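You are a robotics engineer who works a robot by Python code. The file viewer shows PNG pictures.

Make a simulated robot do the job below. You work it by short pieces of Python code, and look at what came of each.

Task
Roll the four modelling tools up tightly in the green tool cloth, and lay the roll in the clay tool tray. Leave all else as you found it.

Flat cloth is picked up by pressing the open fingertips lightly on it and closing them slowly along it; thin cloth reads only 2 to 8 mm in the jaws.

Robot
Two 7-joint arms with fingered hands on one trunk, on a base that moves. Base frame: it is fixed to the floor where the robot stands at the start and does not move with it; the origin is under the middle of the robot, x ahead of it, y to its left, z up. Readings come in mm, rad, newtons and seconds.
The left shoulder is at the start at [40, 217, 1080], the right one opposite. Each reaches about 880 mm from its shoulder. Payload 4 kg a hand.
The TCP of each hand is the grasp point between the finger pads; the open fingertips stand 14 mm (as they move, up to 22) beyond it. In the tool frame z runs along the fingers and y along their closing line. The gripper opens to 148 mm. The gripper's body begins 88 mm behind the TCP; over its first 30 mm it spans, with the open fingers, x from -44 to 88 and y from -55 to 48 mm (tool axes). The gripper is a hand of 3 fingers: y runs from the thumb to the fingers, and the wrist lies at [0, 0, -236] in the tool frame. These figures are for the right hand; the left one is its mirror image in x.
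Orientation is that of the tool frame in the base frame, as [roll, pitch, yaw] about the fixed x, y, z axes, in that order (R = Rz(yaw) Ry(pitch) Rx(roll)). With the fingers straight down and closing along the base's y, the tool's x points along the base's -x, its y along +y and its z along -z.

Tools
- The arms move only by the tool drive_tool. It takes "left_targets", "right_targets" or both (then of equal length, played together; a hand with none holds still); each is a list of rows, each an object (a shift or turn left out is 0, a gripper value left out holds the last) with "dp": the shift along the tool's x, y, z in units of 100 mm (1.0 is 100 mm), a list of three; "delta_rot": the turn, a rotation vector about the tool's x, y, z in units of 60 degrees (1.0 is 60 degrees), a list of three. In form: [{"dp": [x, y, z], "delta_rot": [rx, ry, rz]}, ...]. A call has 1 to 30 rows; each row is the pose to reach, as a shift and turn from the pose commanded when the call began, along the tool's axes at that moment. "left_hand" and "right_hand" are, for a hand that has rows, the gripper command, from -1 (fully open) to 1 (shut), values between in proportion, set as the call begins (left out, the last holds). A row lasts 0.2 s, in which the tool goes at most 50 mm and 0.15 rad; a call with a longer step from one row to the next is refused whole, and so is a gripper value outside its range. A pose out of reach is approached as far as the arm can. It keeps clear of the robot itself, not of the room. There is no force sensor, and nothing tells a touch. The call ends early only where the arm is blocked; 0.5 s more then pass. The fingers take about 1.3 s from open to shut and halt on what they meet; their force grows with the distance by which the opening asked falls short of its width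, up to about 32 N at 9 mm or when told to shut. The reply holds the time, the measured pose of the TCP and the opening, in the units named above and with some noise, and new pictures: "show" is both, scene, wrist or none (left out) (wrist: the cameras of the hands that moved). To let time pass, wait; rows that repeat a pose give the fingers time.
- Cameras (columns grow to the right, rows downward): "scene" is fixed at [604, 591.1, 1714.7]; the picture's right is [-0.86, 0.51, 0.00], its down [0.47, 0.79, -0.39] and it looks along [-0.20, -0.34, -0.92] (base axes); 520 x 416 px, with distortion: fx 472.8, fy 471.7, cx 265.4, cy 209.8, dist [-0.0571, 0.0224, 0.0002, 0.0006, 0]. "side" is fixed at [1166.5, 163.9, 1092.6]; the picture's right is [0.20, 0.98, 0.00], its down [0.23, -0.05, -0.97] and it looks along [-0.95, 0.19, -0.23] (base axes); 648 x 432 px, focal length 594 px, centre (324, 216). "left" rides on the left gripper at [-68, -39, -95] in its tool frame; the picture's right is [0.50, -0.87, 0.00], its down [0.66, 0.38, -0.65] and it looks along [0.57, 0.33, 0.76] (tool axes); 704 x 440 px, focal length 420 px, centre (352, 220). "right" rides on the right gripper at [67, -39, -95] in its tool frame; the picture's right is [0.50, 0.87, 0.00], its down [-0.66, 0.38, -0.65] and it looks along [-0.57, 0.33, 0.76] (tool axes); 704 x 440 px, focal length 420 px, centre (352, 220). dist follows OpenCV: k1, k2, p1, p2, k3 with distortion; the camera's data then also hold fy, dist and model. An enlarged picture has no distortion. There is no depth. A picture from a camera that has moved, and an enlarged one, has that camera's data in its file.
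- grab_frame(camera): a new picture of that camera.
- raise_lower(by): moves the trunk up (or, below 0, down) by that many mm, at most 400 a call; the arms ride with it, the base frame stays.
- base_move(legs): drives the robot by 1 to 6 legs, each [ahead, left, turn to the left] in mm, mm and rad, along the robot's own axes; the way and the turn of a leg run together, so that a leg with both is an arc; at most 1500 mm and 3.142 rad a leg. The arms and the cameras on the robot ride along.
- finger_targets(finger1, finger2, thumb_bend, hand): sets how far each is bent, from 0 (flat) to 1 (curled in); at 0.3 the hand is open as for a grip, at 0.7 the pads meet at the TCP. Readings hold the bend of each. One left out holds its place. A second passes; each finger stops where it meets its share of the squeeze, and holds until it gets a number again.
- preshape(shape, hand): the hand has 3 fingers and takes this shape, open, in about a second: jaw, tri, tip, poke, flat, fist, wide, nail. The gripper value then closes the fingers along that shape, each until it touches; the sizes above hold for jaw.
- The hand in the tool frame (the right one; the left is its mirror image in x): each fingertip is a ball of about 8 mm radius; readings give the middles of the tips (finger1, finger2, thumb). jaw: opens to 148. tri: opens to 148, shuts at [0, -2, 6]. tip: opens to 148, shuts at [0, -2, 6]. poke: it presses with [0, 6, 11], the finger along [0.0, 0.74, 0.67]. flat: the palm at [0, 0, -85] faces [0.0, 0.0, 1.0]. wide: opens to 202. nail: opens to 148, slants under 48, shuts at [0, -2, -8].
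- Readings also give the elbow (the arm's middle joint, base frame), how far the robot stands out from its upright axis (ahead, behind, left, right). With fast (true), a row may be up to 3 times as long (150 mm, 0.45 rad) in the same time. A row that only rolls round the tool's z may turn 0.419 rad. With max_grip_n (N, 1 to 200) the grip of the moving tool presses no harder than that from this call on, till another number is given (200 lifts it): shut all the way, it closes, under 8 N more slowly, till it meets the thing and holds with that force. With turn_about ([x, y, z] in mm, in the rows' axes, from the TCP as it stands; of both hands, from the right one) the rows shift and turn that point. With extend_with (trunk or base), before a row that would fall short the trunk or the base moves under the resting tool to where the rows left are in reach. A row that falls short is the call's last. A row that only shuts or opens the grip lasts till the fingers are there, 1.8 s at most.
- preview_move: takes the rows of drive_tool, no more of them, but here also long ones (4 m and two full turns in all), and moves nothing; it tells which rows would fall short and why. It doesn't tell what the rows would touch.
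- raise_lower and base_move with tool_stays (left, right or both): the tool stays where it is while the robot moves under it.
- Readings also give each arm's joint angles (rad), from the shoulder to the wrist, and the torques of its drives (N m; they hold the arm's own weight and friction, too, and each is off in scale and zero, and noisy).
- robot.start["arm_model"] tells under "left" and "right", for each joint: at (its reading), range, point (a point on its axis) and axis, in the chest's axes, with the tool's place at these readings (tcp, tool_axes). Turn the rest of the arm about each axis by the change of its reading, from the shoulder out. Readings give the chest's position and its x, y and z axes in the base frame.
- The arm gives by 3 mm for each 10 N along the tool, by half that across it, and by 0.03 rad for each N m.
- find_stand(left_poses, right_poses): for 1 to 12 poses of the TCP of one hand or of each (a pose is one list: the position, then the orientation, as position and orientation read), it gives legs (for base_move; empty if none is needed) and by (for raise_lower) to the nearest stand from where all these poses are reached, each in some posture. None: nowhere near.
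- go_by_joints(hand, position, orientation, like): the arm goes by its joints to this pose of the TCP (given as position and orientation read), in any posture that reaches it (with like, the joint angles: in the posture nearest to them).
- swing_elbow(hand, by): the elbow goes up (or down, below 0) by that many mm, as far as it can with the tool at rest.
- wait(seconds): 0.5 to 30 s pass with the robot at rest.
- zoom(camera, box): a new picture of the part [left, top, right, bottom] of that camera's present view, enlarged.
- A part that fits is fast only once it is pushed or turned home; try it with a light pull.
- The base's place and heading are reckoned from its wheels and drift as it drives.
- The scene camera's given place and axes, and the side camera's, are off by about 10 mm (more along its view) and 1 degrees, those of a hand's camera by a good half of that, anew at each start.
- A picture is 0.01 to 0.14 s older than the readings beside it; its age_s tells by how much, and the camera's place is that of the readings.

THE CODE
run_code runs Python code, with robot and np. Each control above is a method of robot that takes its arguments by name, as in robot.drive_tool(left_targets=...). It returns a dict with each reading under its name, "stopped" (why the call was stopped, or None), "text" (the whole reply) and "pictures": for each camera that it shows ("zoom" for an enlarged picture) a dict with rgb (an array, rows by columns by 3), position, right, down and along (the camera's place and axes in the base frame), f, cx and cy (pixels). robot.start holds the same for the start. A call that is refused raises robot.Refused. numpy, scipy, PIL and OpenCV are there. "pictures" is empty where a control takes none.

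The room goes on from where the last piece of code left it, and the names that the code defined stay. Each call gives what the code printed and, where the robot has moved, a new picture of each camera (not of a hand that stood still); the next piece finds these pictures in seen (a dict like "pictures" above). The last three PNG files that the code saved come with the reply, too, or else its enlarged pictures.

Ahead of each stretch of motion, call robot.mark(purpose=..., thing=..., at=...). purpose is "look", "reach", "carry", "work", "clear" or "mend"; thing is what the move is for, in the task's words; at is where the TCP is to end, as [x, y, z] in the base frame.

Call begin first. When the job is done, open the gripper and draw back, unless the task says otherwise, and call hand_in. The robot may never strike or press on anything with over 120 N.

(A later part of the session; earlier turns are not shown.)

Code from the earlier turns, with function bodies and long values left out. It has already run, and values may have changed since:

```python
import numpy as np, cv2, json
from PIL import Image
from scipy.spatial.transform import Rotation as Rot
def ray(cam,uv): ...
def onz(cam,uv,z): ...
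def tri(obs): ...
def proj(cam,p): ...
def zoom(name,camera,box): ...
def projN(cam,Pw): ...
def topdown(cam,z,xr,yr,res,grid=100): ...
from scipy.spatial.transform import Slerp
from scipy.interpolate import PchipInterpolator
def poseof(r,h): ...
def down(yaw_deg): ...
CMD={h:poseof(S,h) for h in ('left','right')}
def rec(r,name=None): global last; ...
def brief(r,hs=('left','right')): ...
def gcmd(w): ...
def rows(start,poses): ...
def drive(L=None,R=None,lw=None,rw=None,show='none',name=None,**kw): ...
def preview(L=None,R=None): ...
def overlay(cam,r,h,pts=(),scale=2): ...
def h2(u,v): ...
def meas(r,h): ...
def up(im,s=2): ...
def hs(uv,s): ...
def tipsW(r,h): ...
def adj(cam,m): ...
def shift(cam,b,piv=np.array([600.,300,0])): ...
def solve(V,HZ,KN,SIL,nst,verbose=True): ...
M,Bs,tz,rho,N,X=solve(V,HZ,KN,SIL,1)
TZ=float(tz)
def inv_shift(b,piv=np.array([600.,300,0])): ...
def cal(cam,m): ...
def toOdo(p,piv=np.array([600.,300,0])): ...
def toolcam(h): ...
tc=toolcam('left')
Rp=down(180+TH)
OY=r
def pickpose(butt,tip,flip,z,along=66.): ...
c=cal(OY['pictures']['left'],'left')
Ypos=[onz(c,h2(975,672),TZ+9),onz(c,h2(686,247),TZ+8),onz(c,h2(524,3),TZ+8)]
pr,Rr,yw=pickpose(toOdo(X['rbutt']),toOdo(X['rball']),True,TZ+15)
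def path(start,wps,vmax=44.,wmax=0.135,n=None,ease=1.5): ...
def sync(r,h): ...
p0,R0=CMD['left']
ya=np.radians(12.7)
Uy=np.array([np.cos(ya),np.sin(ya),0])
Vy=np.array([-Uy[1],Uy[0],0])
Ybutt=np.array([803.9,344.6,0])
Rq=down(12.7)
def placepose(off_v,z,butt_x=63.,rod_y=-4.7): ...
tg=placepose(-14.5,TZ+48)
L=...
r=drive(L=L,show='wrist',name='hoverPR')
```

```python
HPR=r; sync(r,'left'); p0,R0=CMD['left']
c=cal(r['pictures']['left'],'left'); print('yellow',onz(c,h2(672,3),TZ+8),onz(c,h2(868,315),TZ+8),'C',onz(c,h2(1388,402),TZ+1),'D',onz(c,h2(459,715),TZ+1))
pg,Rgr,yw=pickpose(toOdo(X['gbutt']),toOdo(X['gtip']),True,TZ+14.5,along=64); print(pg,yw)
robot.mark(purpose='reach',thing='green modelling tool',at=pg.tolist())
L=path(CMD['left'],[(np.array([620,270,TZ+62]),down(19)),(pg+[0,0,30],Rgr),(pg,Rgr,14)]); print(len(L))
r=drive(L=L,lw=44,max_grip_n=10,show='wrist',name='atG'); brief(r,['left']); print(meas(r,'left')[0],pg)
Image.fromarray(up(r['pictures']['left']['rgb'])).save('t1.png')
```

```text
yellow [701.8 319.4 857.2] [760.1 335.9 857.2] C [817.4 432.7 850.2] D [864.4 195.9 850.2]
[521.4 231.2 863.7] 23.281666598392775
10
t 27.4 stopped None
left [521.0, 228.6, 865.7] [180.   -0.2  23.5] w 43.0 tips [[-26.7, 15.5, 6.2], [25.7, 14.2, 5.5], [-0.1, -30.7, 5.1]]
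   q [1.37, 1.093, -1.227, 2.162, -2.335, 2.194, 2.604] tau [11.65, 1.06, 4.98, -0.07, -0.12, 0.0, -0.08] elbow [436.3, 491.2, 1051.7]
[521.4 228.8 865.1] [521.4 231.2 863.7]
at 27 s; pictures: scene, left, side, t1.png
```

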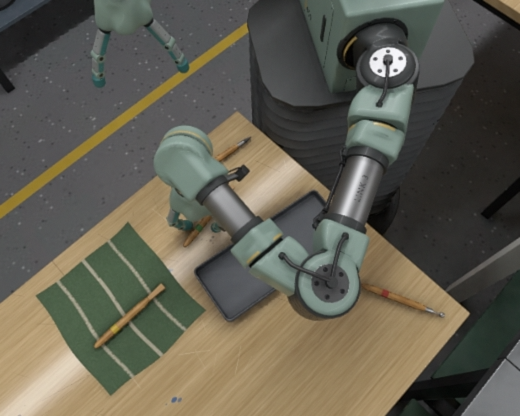

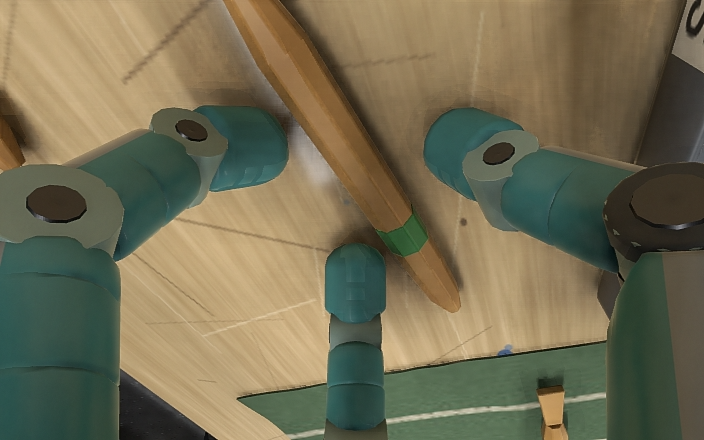

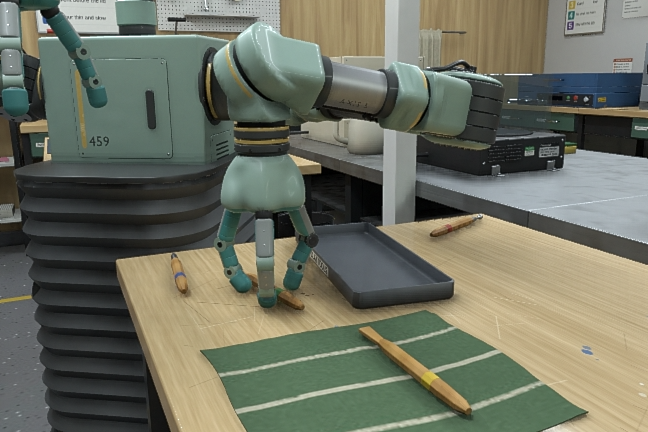

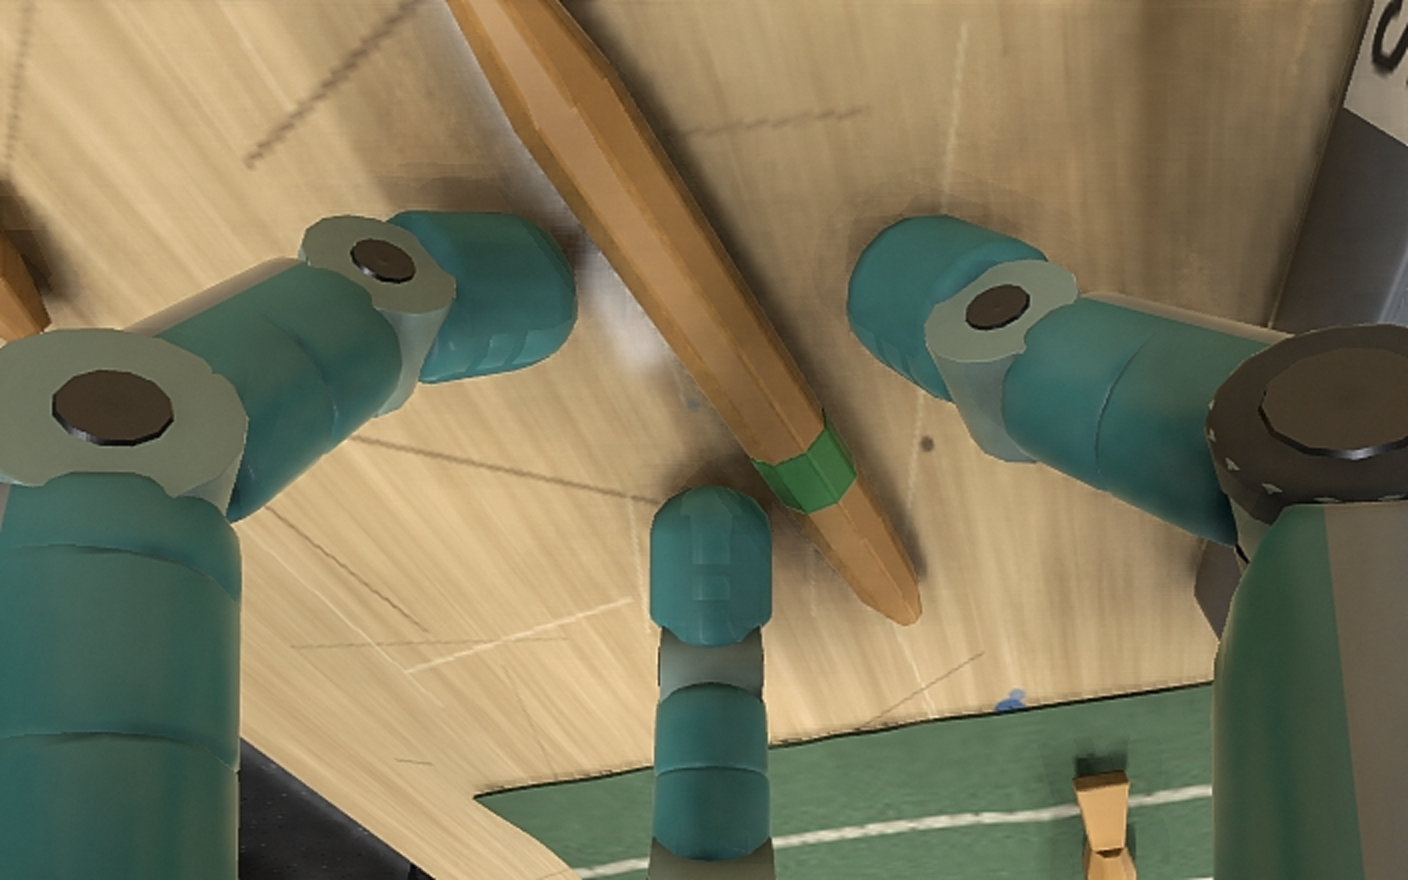

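```python
AG=r
p0,R0=CMD['left']
r=drive(L=[(p0+[0,0,-1.8],R0)]*4,lw=14,max_grip_n=10,show='wrist',name='closeG'); brief(r,['left']); print(meas(r,'left')[0])
Image.fromarray(up(r['pictures']['left']['rgb'])).save('t1.png')
```

```text
t 28.6 stopped None
left [521.2, 228.6, 865.1] [180.   -0.2  23.5] w 19.6 tips [[-6.9, 7.1, 1.5], [6.5, 6.9, 1.6], [0.4, -15.6, 4.8]]
   q [1.367, 1.094, -1.227, 2.162, -2.337, 2.19, 2.604] tau [9.79, 2.22, 4.23, 0.29, 0.06, 0.07, -0.06] elbow [442.4, 492.9, 1054.1]
[520.9 229.  864.3]
at 29 s; pictures: scene, left, side, t1.png
```

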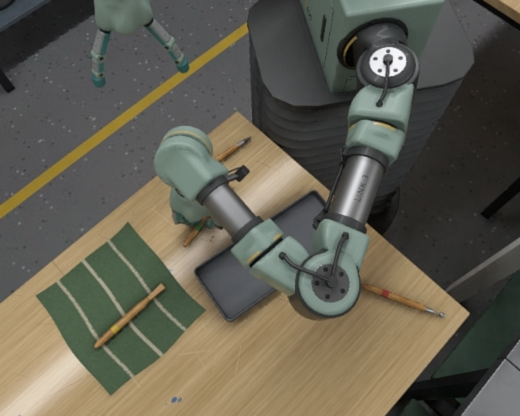

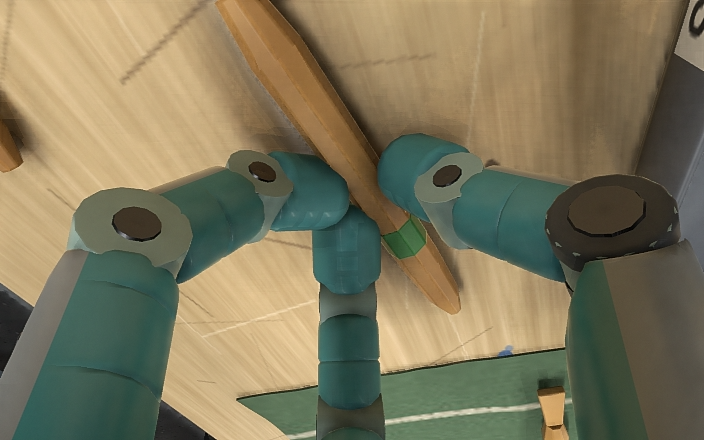

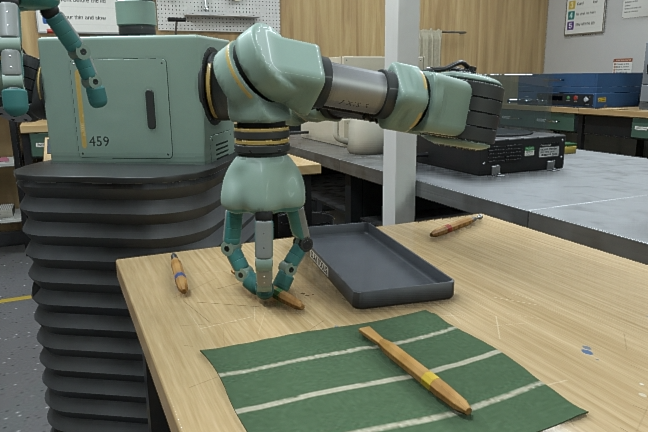

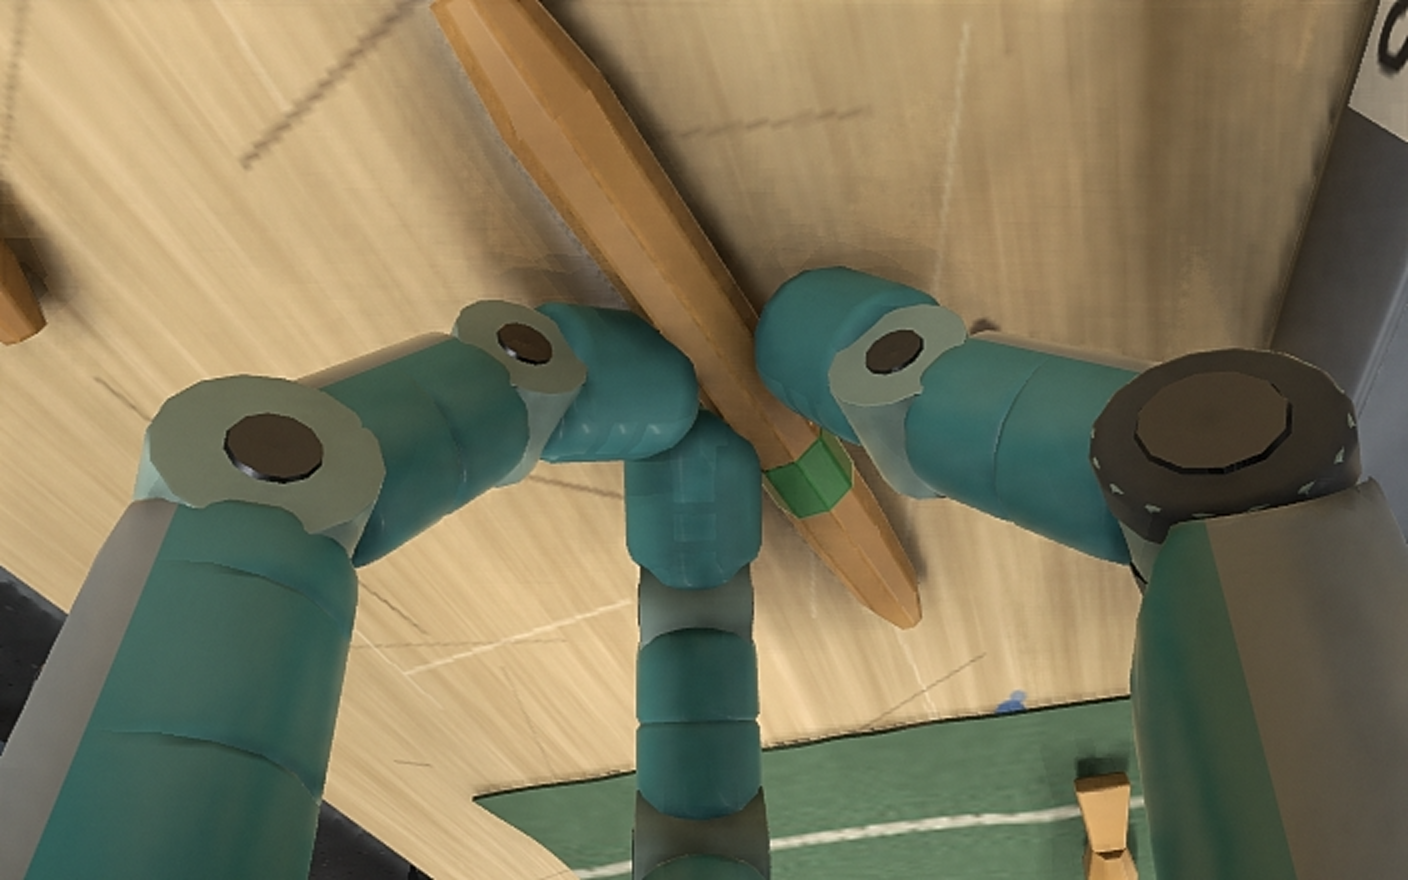

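```python
sync(r,'left'); p0,R0=CMD['left']
robot.mark(purpose='carry',thing='green modelling tool',at=placepose(-14.5,TZ+27).tolist())
L=path(CMD['left'],[(p0+[0,0,16],R0,7),(p0+[22,8,42],down(22),14)]); print(len(L))
r=drive(L=L,show='wrist',name='liftG'); brief(r,['left'])
Image.fromarray(up(r['pictures']['left']['rgb'])).save('t1.png')
```

```text
7
t 30.5 stopped None
left [543.2, 236.5, 902.5] [180.    0.   22.3] w 18.3 tips [[-6.9, 7.1, 1.5], [6.5, 6.9, 1.6], [0.4, -14.7, 5.0]]
   q [1.487, 1.093, -1.246, 2.063, -2.313, 2.272, 2.454] tau [12.86, -0.04, 5.13, -0.27, -0.14, 0.13, -0.08] elbow [443.3, 490.6, 1076.4]
at 30 s; pictures: scene, left, side, t1.png
```

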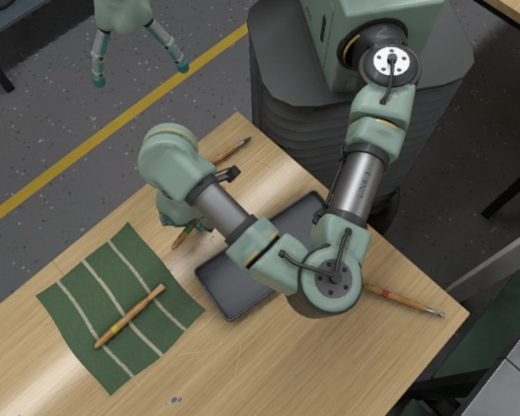

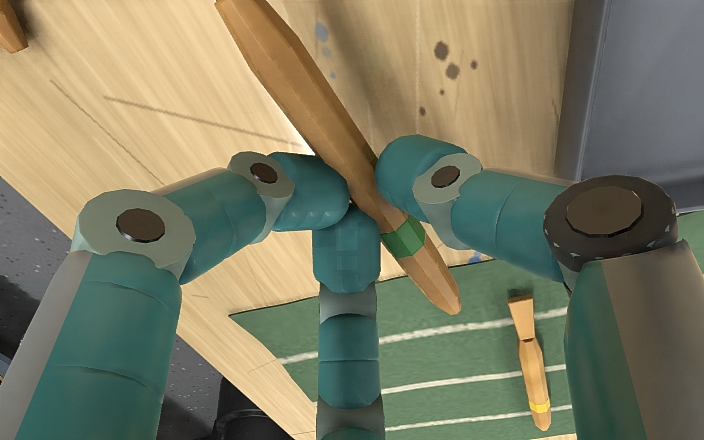

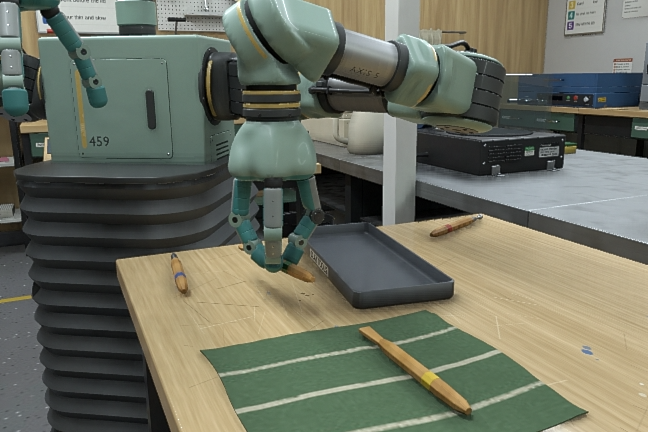

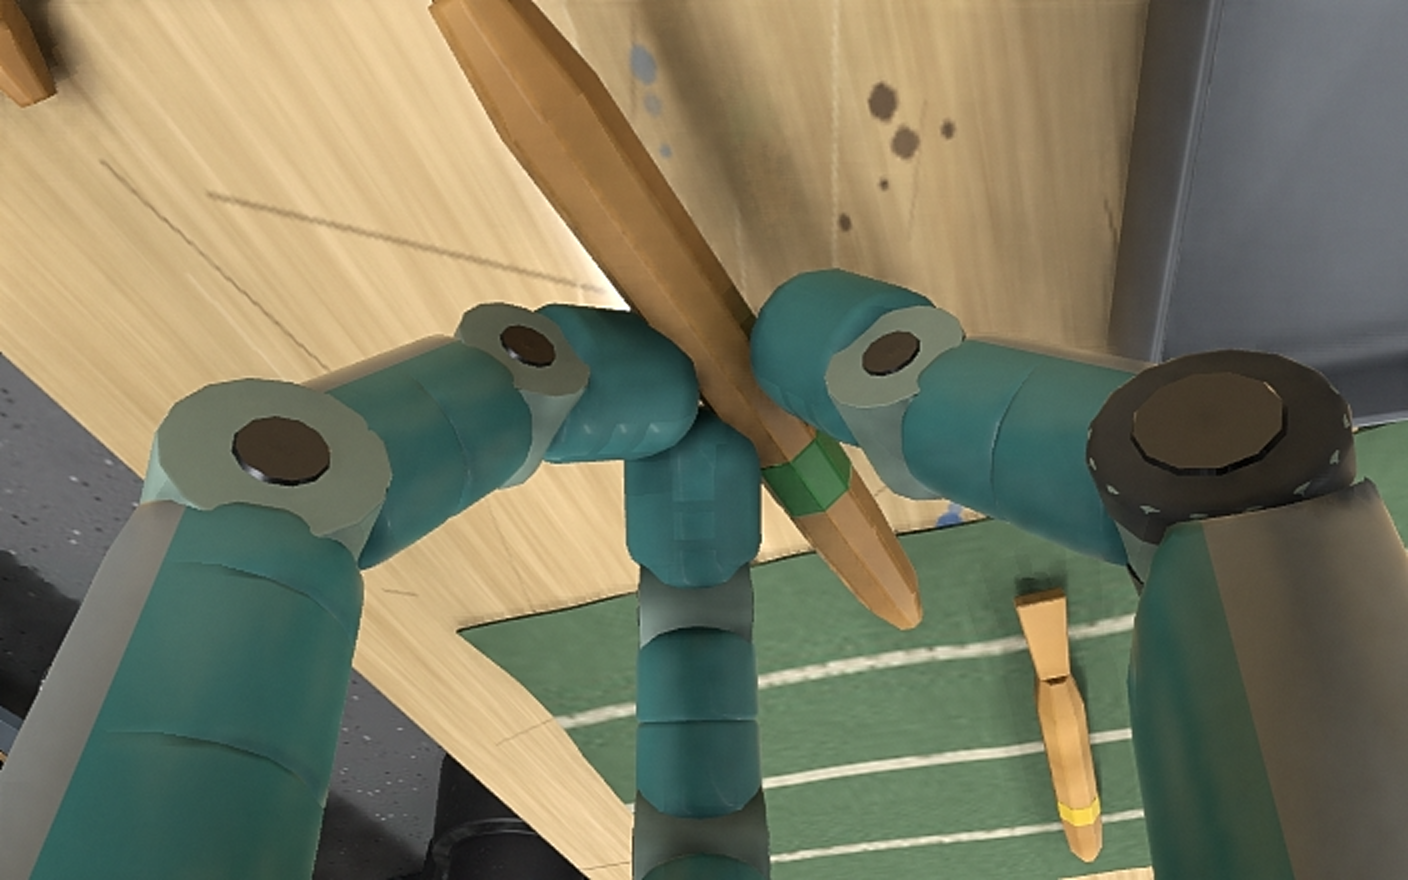

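```python
LG=r
a=onz(tc,h2(906,620),8.5); b=onz(tc,h2(806,474),8.5); d=onz(tc,h2(545,113),8.5); print(a,b,d,np.degrees(np.arctan2(*(a-d)[1::-1])))
c=cal(r['pictures']['left'],'left'); print('yellow',onz(c,h2(1041,598),TZ+8.5),onz(c,h2(1080,812),TZ+9),onz(c,h2(1088,857),TZ+8))
sync(r,'left'); p0,R0=CMD['left']
Rq=down(13.7)
tg=placepose(-15,TZ+42,butt_x=a[0],rod_y=-3.4); print(tg)
L=path(CMD['left'],[(np.array([650,275,TZ+58]),down(17)),(tg,Rq,28)],vmax=34); print(len(L))
r=drive(L=L,show='wrist',name='hoverPG'); brief(r,['left']); print(meas(r,'left')[0],tg)
Image.fromarray(up(r['pictures']['left']['rgb'])).save('t1.png')
```

```text
[66.6 -4.5  8.5] [22.9 -4.4  8.5] [-43.6  -2.9   8.5] -0.8294769899059087
yellow [648.5 308.6 857.7] [767.8 336.1 858.2] [807.3 345.3 857.2]
[743.3 310.9 891.2]
9
t 32.7 stopped None
left [745.0, 310.8, 888.7] [179.9   0.3  13.3] w 18.3 tips [[-6.9, 7.1, 1.5], [6.5, 6.9, 1.6], [0.4, -14.7, 5.0]]
   q [1.607, 0.867, -1.456, 1.037, -2.342, 2.107, 1.595] tau [16.82, -0.41, 5.16, 0.85, -0.14, 0.02, 0.0] elbow [485.4, 418.3, 1093.2]
[745.  311.1 889. ] [743.3 310.9 891.2]
at 33 s; pictures: scene, left, side, t1.png
```

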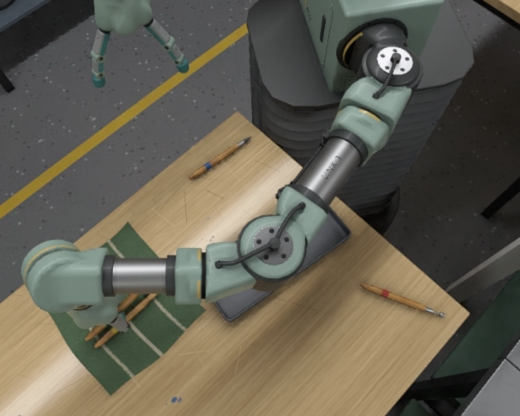

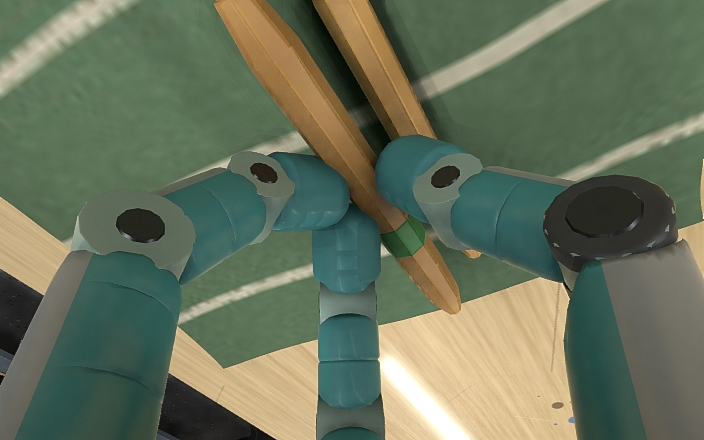

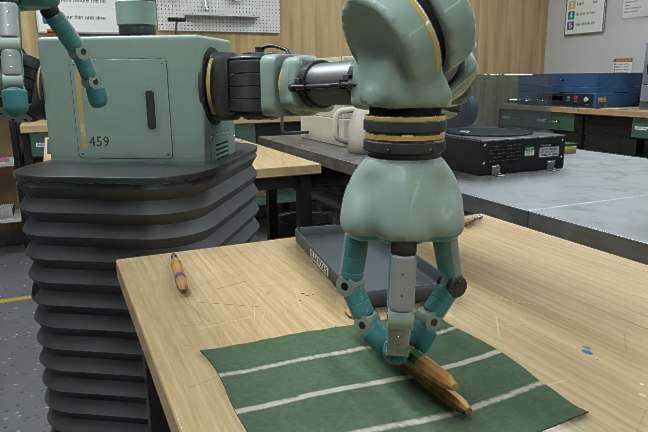

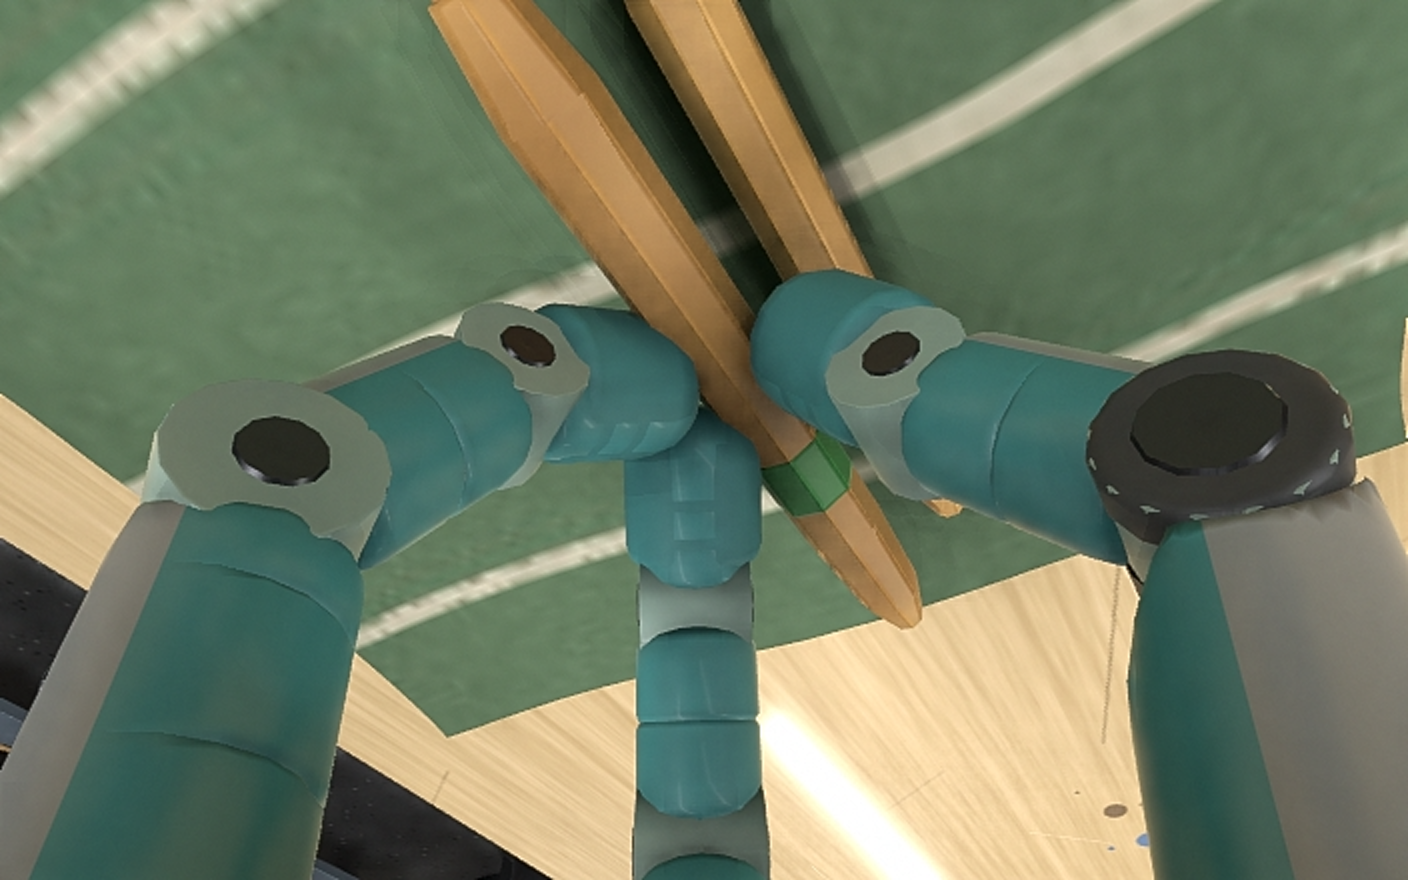

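```python
zt=meas(r,'left')[0][2]-(TZ+8)
ya_=onz(tc,h2(684,2),zt); yb_=onz(tc,h2(826,270),zt); yc_=onz(tc,h2(951,510),zt); print(ya_,yb_,yc_)
sync(r,'left'); p0,R0=CMD['left']
dy=(yb_[1]+14.5)-(-3.8); print('shift along tool y',dy)
tg=p0+R0.apply([0,dy,0]); tg[2]=878.5
r=drive(L=path(CMD['left'],[(tg,R0)],vmax=8),name='placeG'); brief(r,['left'])
robot.mark(purpose='clear',thing='green modelling tool',at=(tg+[0,0,30]).tolist())
r=drive(L=[CMD['left']],lw=44,show='wrist',name='openG'); brief(r,['left']); OG=r
Image.fromarray(up(r['pictures']['left']['rgb'])).save('t1.png')
```

```text
[-41.  -19.5  31.8] [  4.4 -19.1  31.8] [ 67.9 -18.3  31.8]
shift along tool y -0.8376304089614921
t 33.7 stopped None
left [744.5, 312.3, 880.5] [179.9   0.3  13.5] w 19.1 tips [[-6.9, 7.1, 1.5], [5.5, 6.9, 1.1], [0.4, -14.7, 5.0]]
   q [1.587, 0.873, -1.447, 1.049, -2.34, 2.089, 1.613] tau [16.84, -0.22, 4.84, 0.84, -0.05, 0.0, 0.01] elbow [487.8, 418.7, 1086.1]
t 34.8 stopped None
left [744.6, 312.3, 880.5] [179.9   0.3  13.5] w 43.8 tips [[-26.5, 15.1, 5.6], [25.8, 15.2, 5.8], [0.0, -30.1, 5.0]]
   q [1.587, 0.873, -1.447, 1.049, -2.34, 2.089, 1.613] tau [17.24, -1.18, 4.7, 0.59, -0.07, 0.08, -0.04] elbow [487.8, 418.7, 1086.1]
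at 35 s; pictures: scene, left, side, t1.png
```

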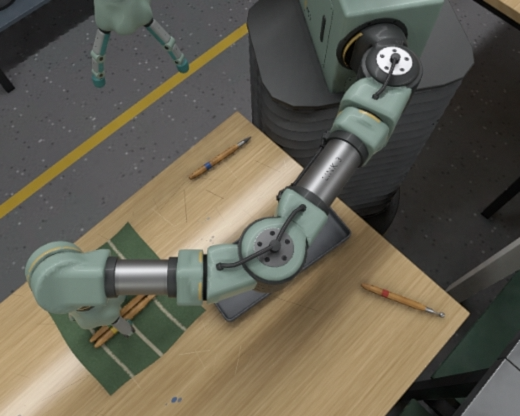

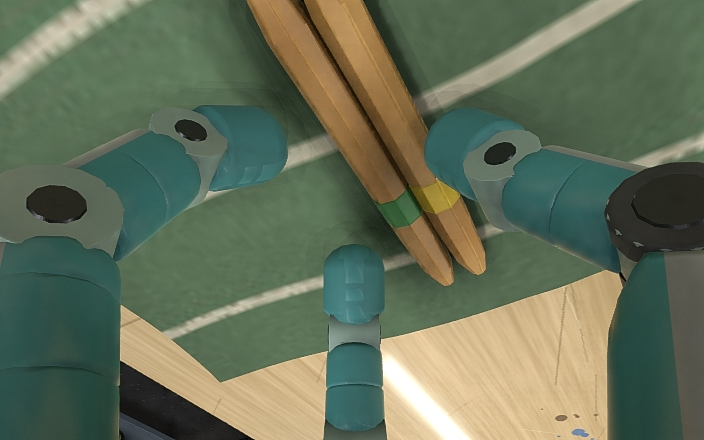

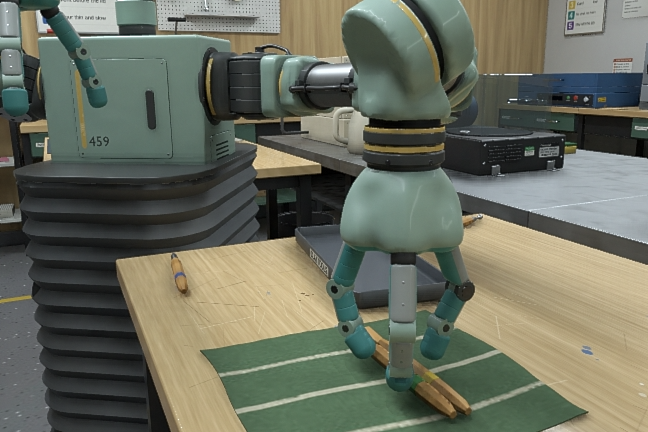

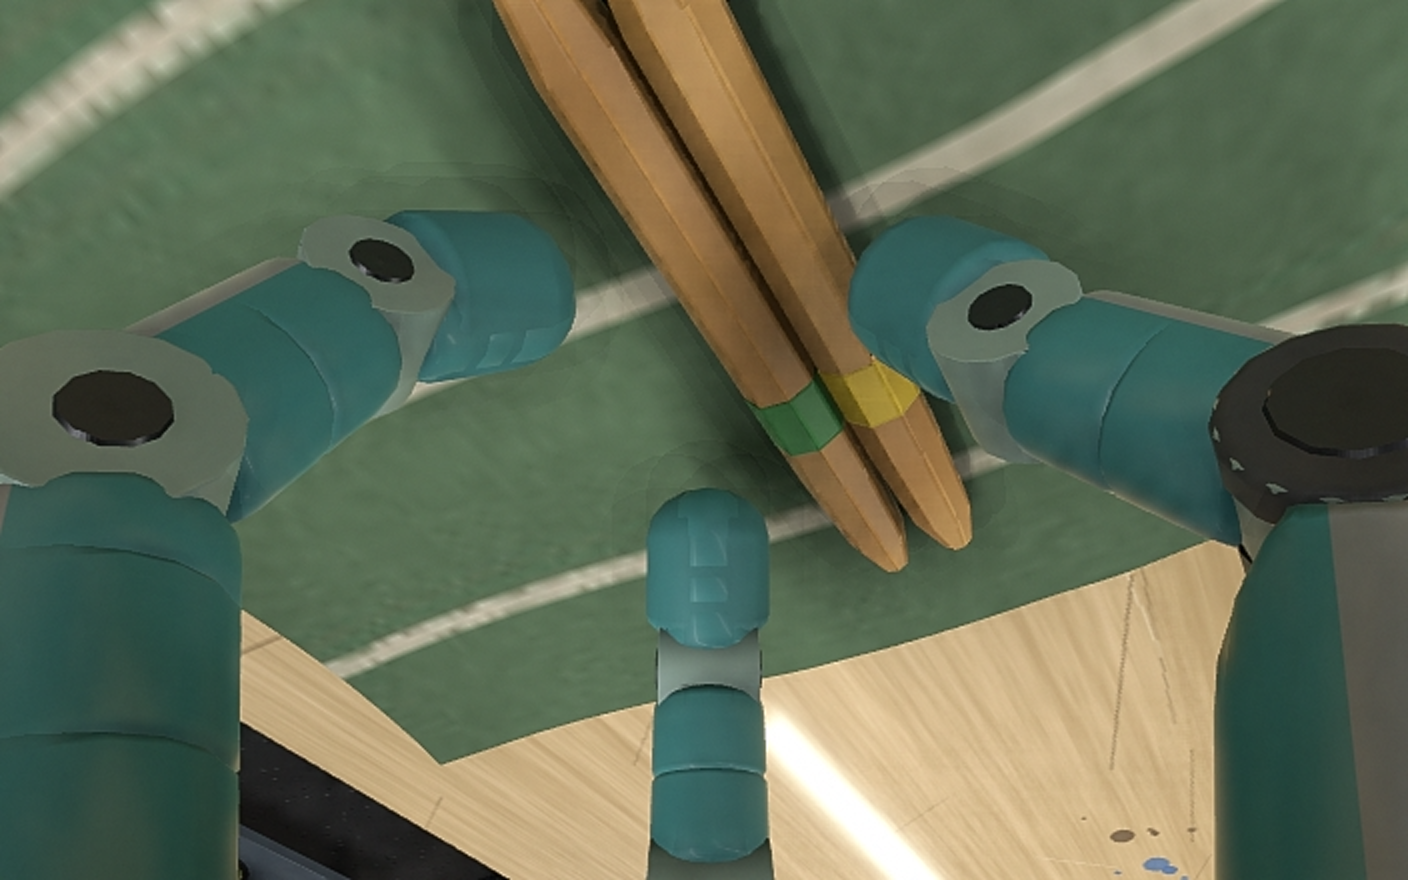

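```python
sync(OG,'left'); p0,R0=CMD['left']
pb,Rb,yw=pickpose(toOdo(X['bbutt']),toOdo(X['btip']),True,TZ+13.5,along=66); pb+=Rb.apply([0,-1,0]); print(pb,yw)
L=path(CMD['left'],[(p0+[-4,-2,22],R0,20),(np.array([600,225,TZ+68]),down(10)),(pb+[0,0,32],Rb),(pb,Rb,14)]); print(len(L)); pv=preview(L=L)
if 'every row' in pv['text']:
    robot.mark(purpose='reach',thing='blue modelling tool',at=pb.tolist())
    r=drive(L=L,show='wrist',name='atB'); brief(r,['left']); print(meas(r,'left')[0],pb)
    Image.fromarray(up(r['pictures']['left']['rgb'])).save('t1.png')
```

```text
[434.5 124.6 862.7] 7.444350939425817
14
every row is in reach
left fingertips at the last pose, as now bent (base frame): [[410.0, 106.0, 855.0], [462.0, 113.0, 855.0], [430.0, 154.0, 855.0]]
t 38.0 stopped None
left [434.6, 124.0, 864.6] [179.7  -0.1   7.5] w 44.8 tips [[-26.5, 15.1, 5.6], [25.8, 15.2, 5.8], [0.0, -30.1, 5.0]]
   q [1.358, 0.759, -1.211, 2.367, -2.384, 2.309, 2.782] tau [10.02, 1.26, 2.47, 0.23, 0.11, 0.1, -0.08] elbow [496.4, 384.4, 1031.8]
[434.5 123.1 864.2] [434.5 124.6 862.7]
at 38 s; pictures: scene, left, side, t1.png
```

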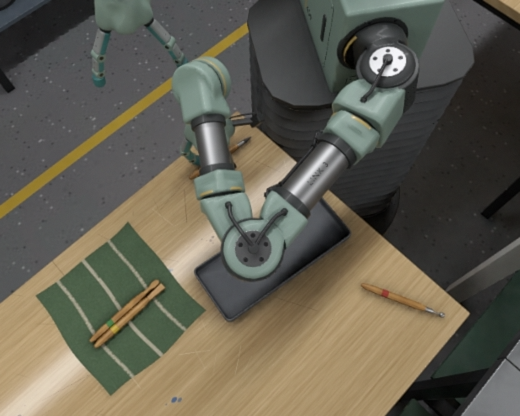

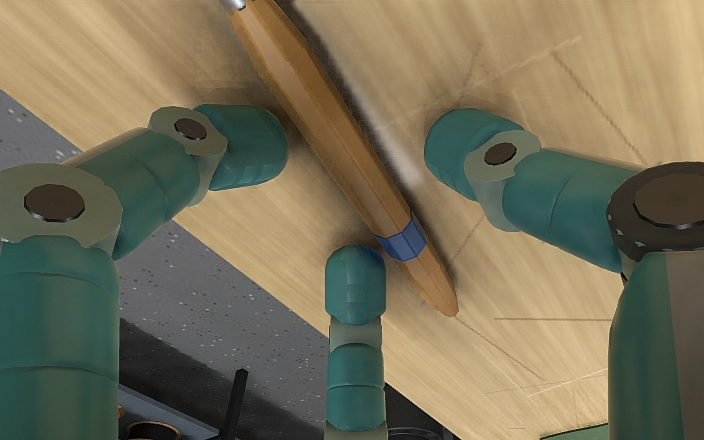

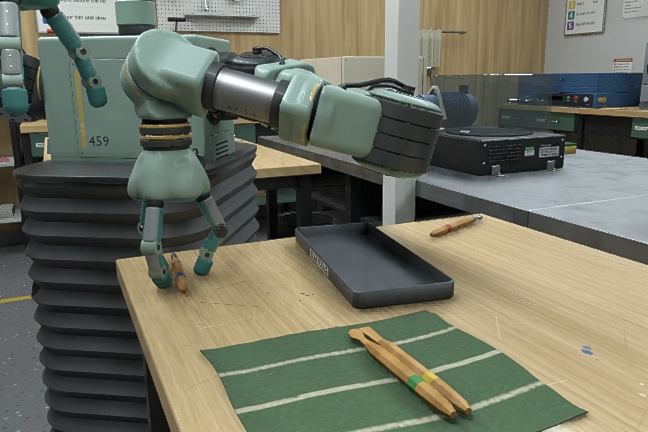

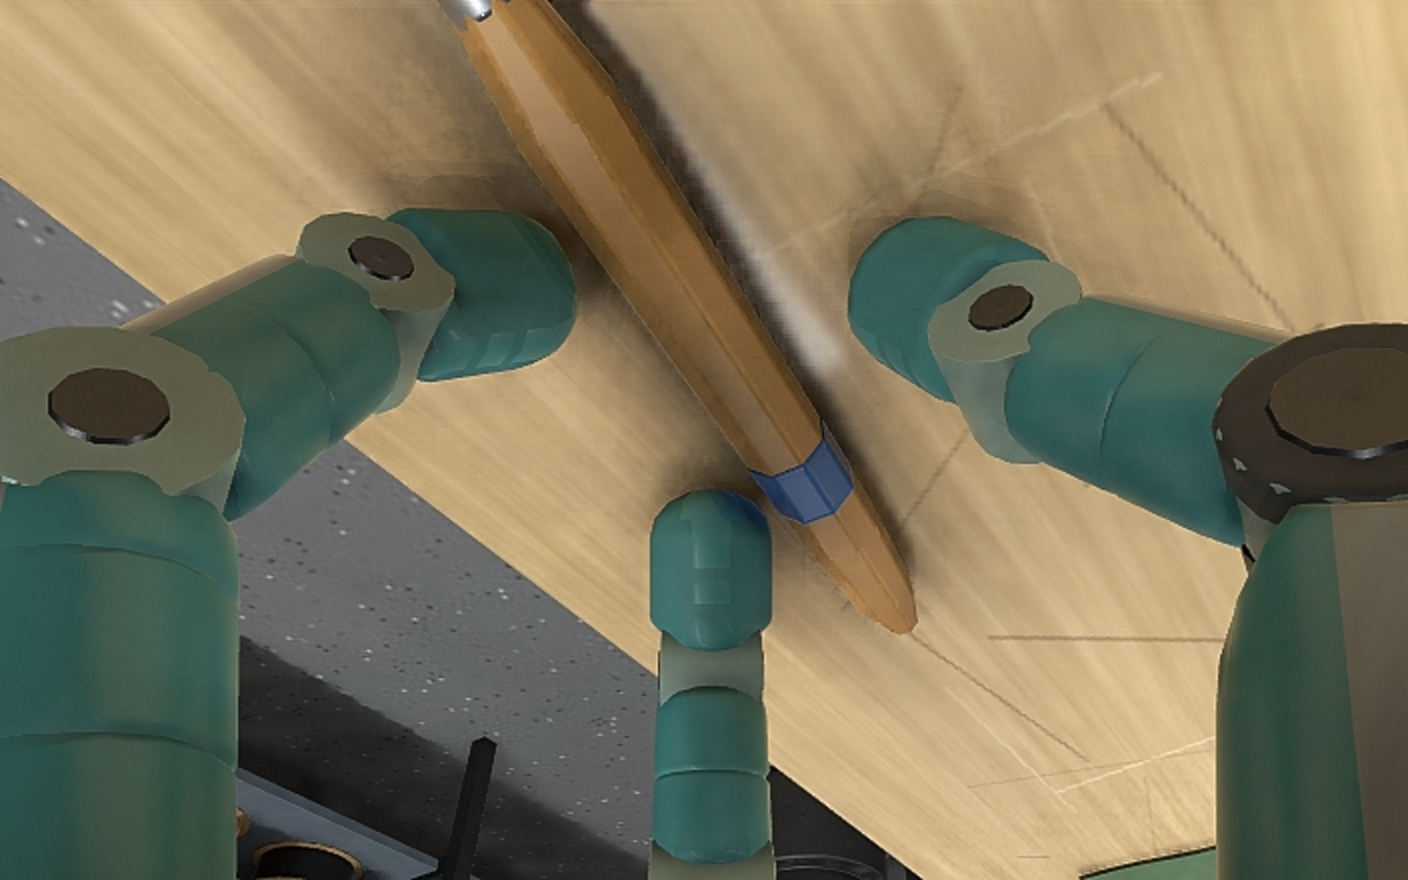

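```python
AB=r
p0,R0=CMD['left']
r=drive(L=[(p0+[0,0,-0.5],R0)]*4,lw=14,max_grip_n=10,show='none',name='closeB'); brief(r,['left'])
sync(r,'left'); p0,R0=CMD['left']
robot.mark(purpose='carry',thing='blue modelling tool',at=placepose(14.5,TZ+26).tolist())
L=path(CMD['left'],[(p0+[0,0,16],R0,7),(p0+[22,12,42],down(8),14)]); print(len(L))
r=drive(L=L,show='wrist',name='liftB'); brief(r,['left'])
Image.fromarray(up(r['pictures']['left']['rgb'])).save('t1.png')
```

```text
t 39.3 stopped None
left [435.6, 124.8, 863.9] [-179.7    0.     7.6] w 22.8 tips [[-7.0, 7.5, 0.9], [7.2, 6.6, 1.6], [-0.4, -16.8, 4.4]]
   q [1.36, 0.757, -1.218, 2.363, -2.384, 2.314, 2.779] tau [11.39, -0.23, 3.25, 0.1, -0.21, -0.47, -0.06] elbow [497.4, 383.6, 1032.2]
7
t 41.1 stopped None
left [455.4, 135.1, 902.4] [179.7  -0.1   7.8] w 20.7 tips [[-7.3, 6.9, 2.6], [7.1, 7.4, 2.1], [1.0, -14.3, 3.5]]
   q [1.456, 0.801, -1.182, 2.3, -2.306, 2.347, 2.681] tau [14.11, 0.71, 4.41, -0.48, -0.12, 0.05, -0.07] elbow [493.6, 401.8, 1062.6]
at 41 s; pictures: scene, left, side, t1.png
```

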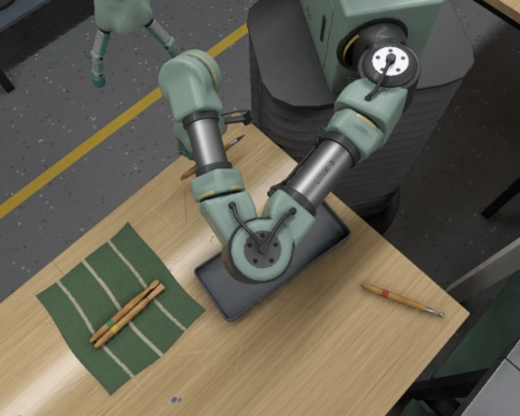

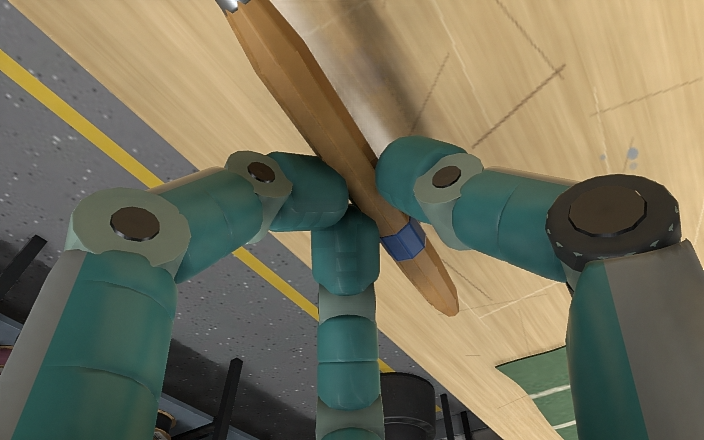

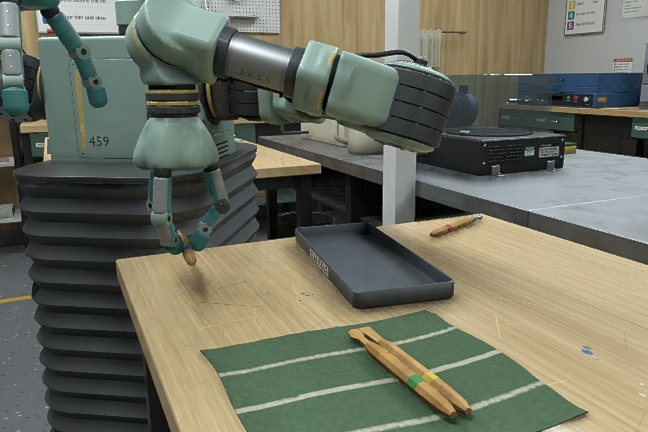

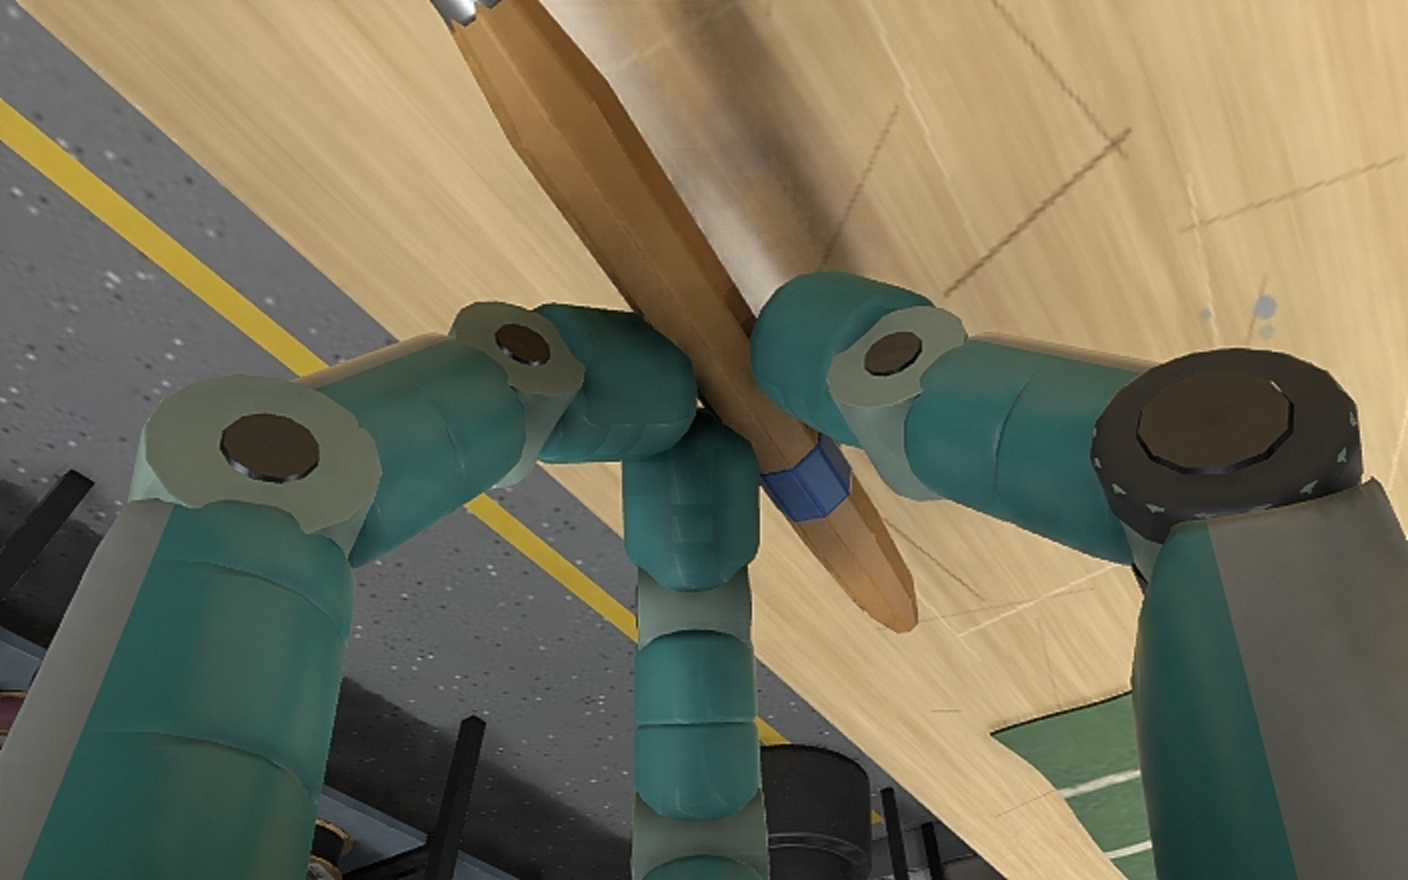

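```python
LB=r
a=onz(tc,h2(902,624),8); b=onz(tc,h2(806,479),8); d=onz(tc,h2(560,115),8); print(a,b,d,np.degrees(np.arctan2(*(a-d)[1::-1])))
sync(r,'left'); p0,R0=CMD['left']
Rq=down(12.7); Ybutt=np.array([806.5,345.2,0])
tg=placepose(15,TZ+46,butt_x=a[0],rod_y=-4); print(tg)
L=path(CMD['left'],[(np.array([620,255,TZ+66]),down(10.5)),(tg,Rq,28)],vmax=36); print(len(L))
r=drive(L=L,show='wrist',name='hoverPB'); brief(r,['left']); print(meas(r,'left')[0],tg)
Image.fromarray(up(r['pictures']['left']['rgb'])).save('t1.png')
```

```text
[66.7 -3.5  8. ] [23.4 -4.1  8. ] [-42.7  -4.4   8. ] 0.4495140966390984
[739.  341.3 895.2]
13
t 44.1 stopped None
left [738.4, 344.9, 895.3] [180.   -0.1  12.8] w 20.7 tips [[-7.3, 6.9, 2.6], [7.1, 7.4, 2.1], [1.0, -14.3, 3.5]]
   q [1.625, 0.937, -1.464, 1.065, -2.346, 2.117, 1.534] tau [16.57, -1.0, 4.88, 0.8, -0.15, 0.01, 0.0] elbow [473.7, 444.4, 1093.6]
[738.5 345.2 895. ] [739.  341.3 895.2]
at 44 s; pictures: scene, left, side, t1.png
```

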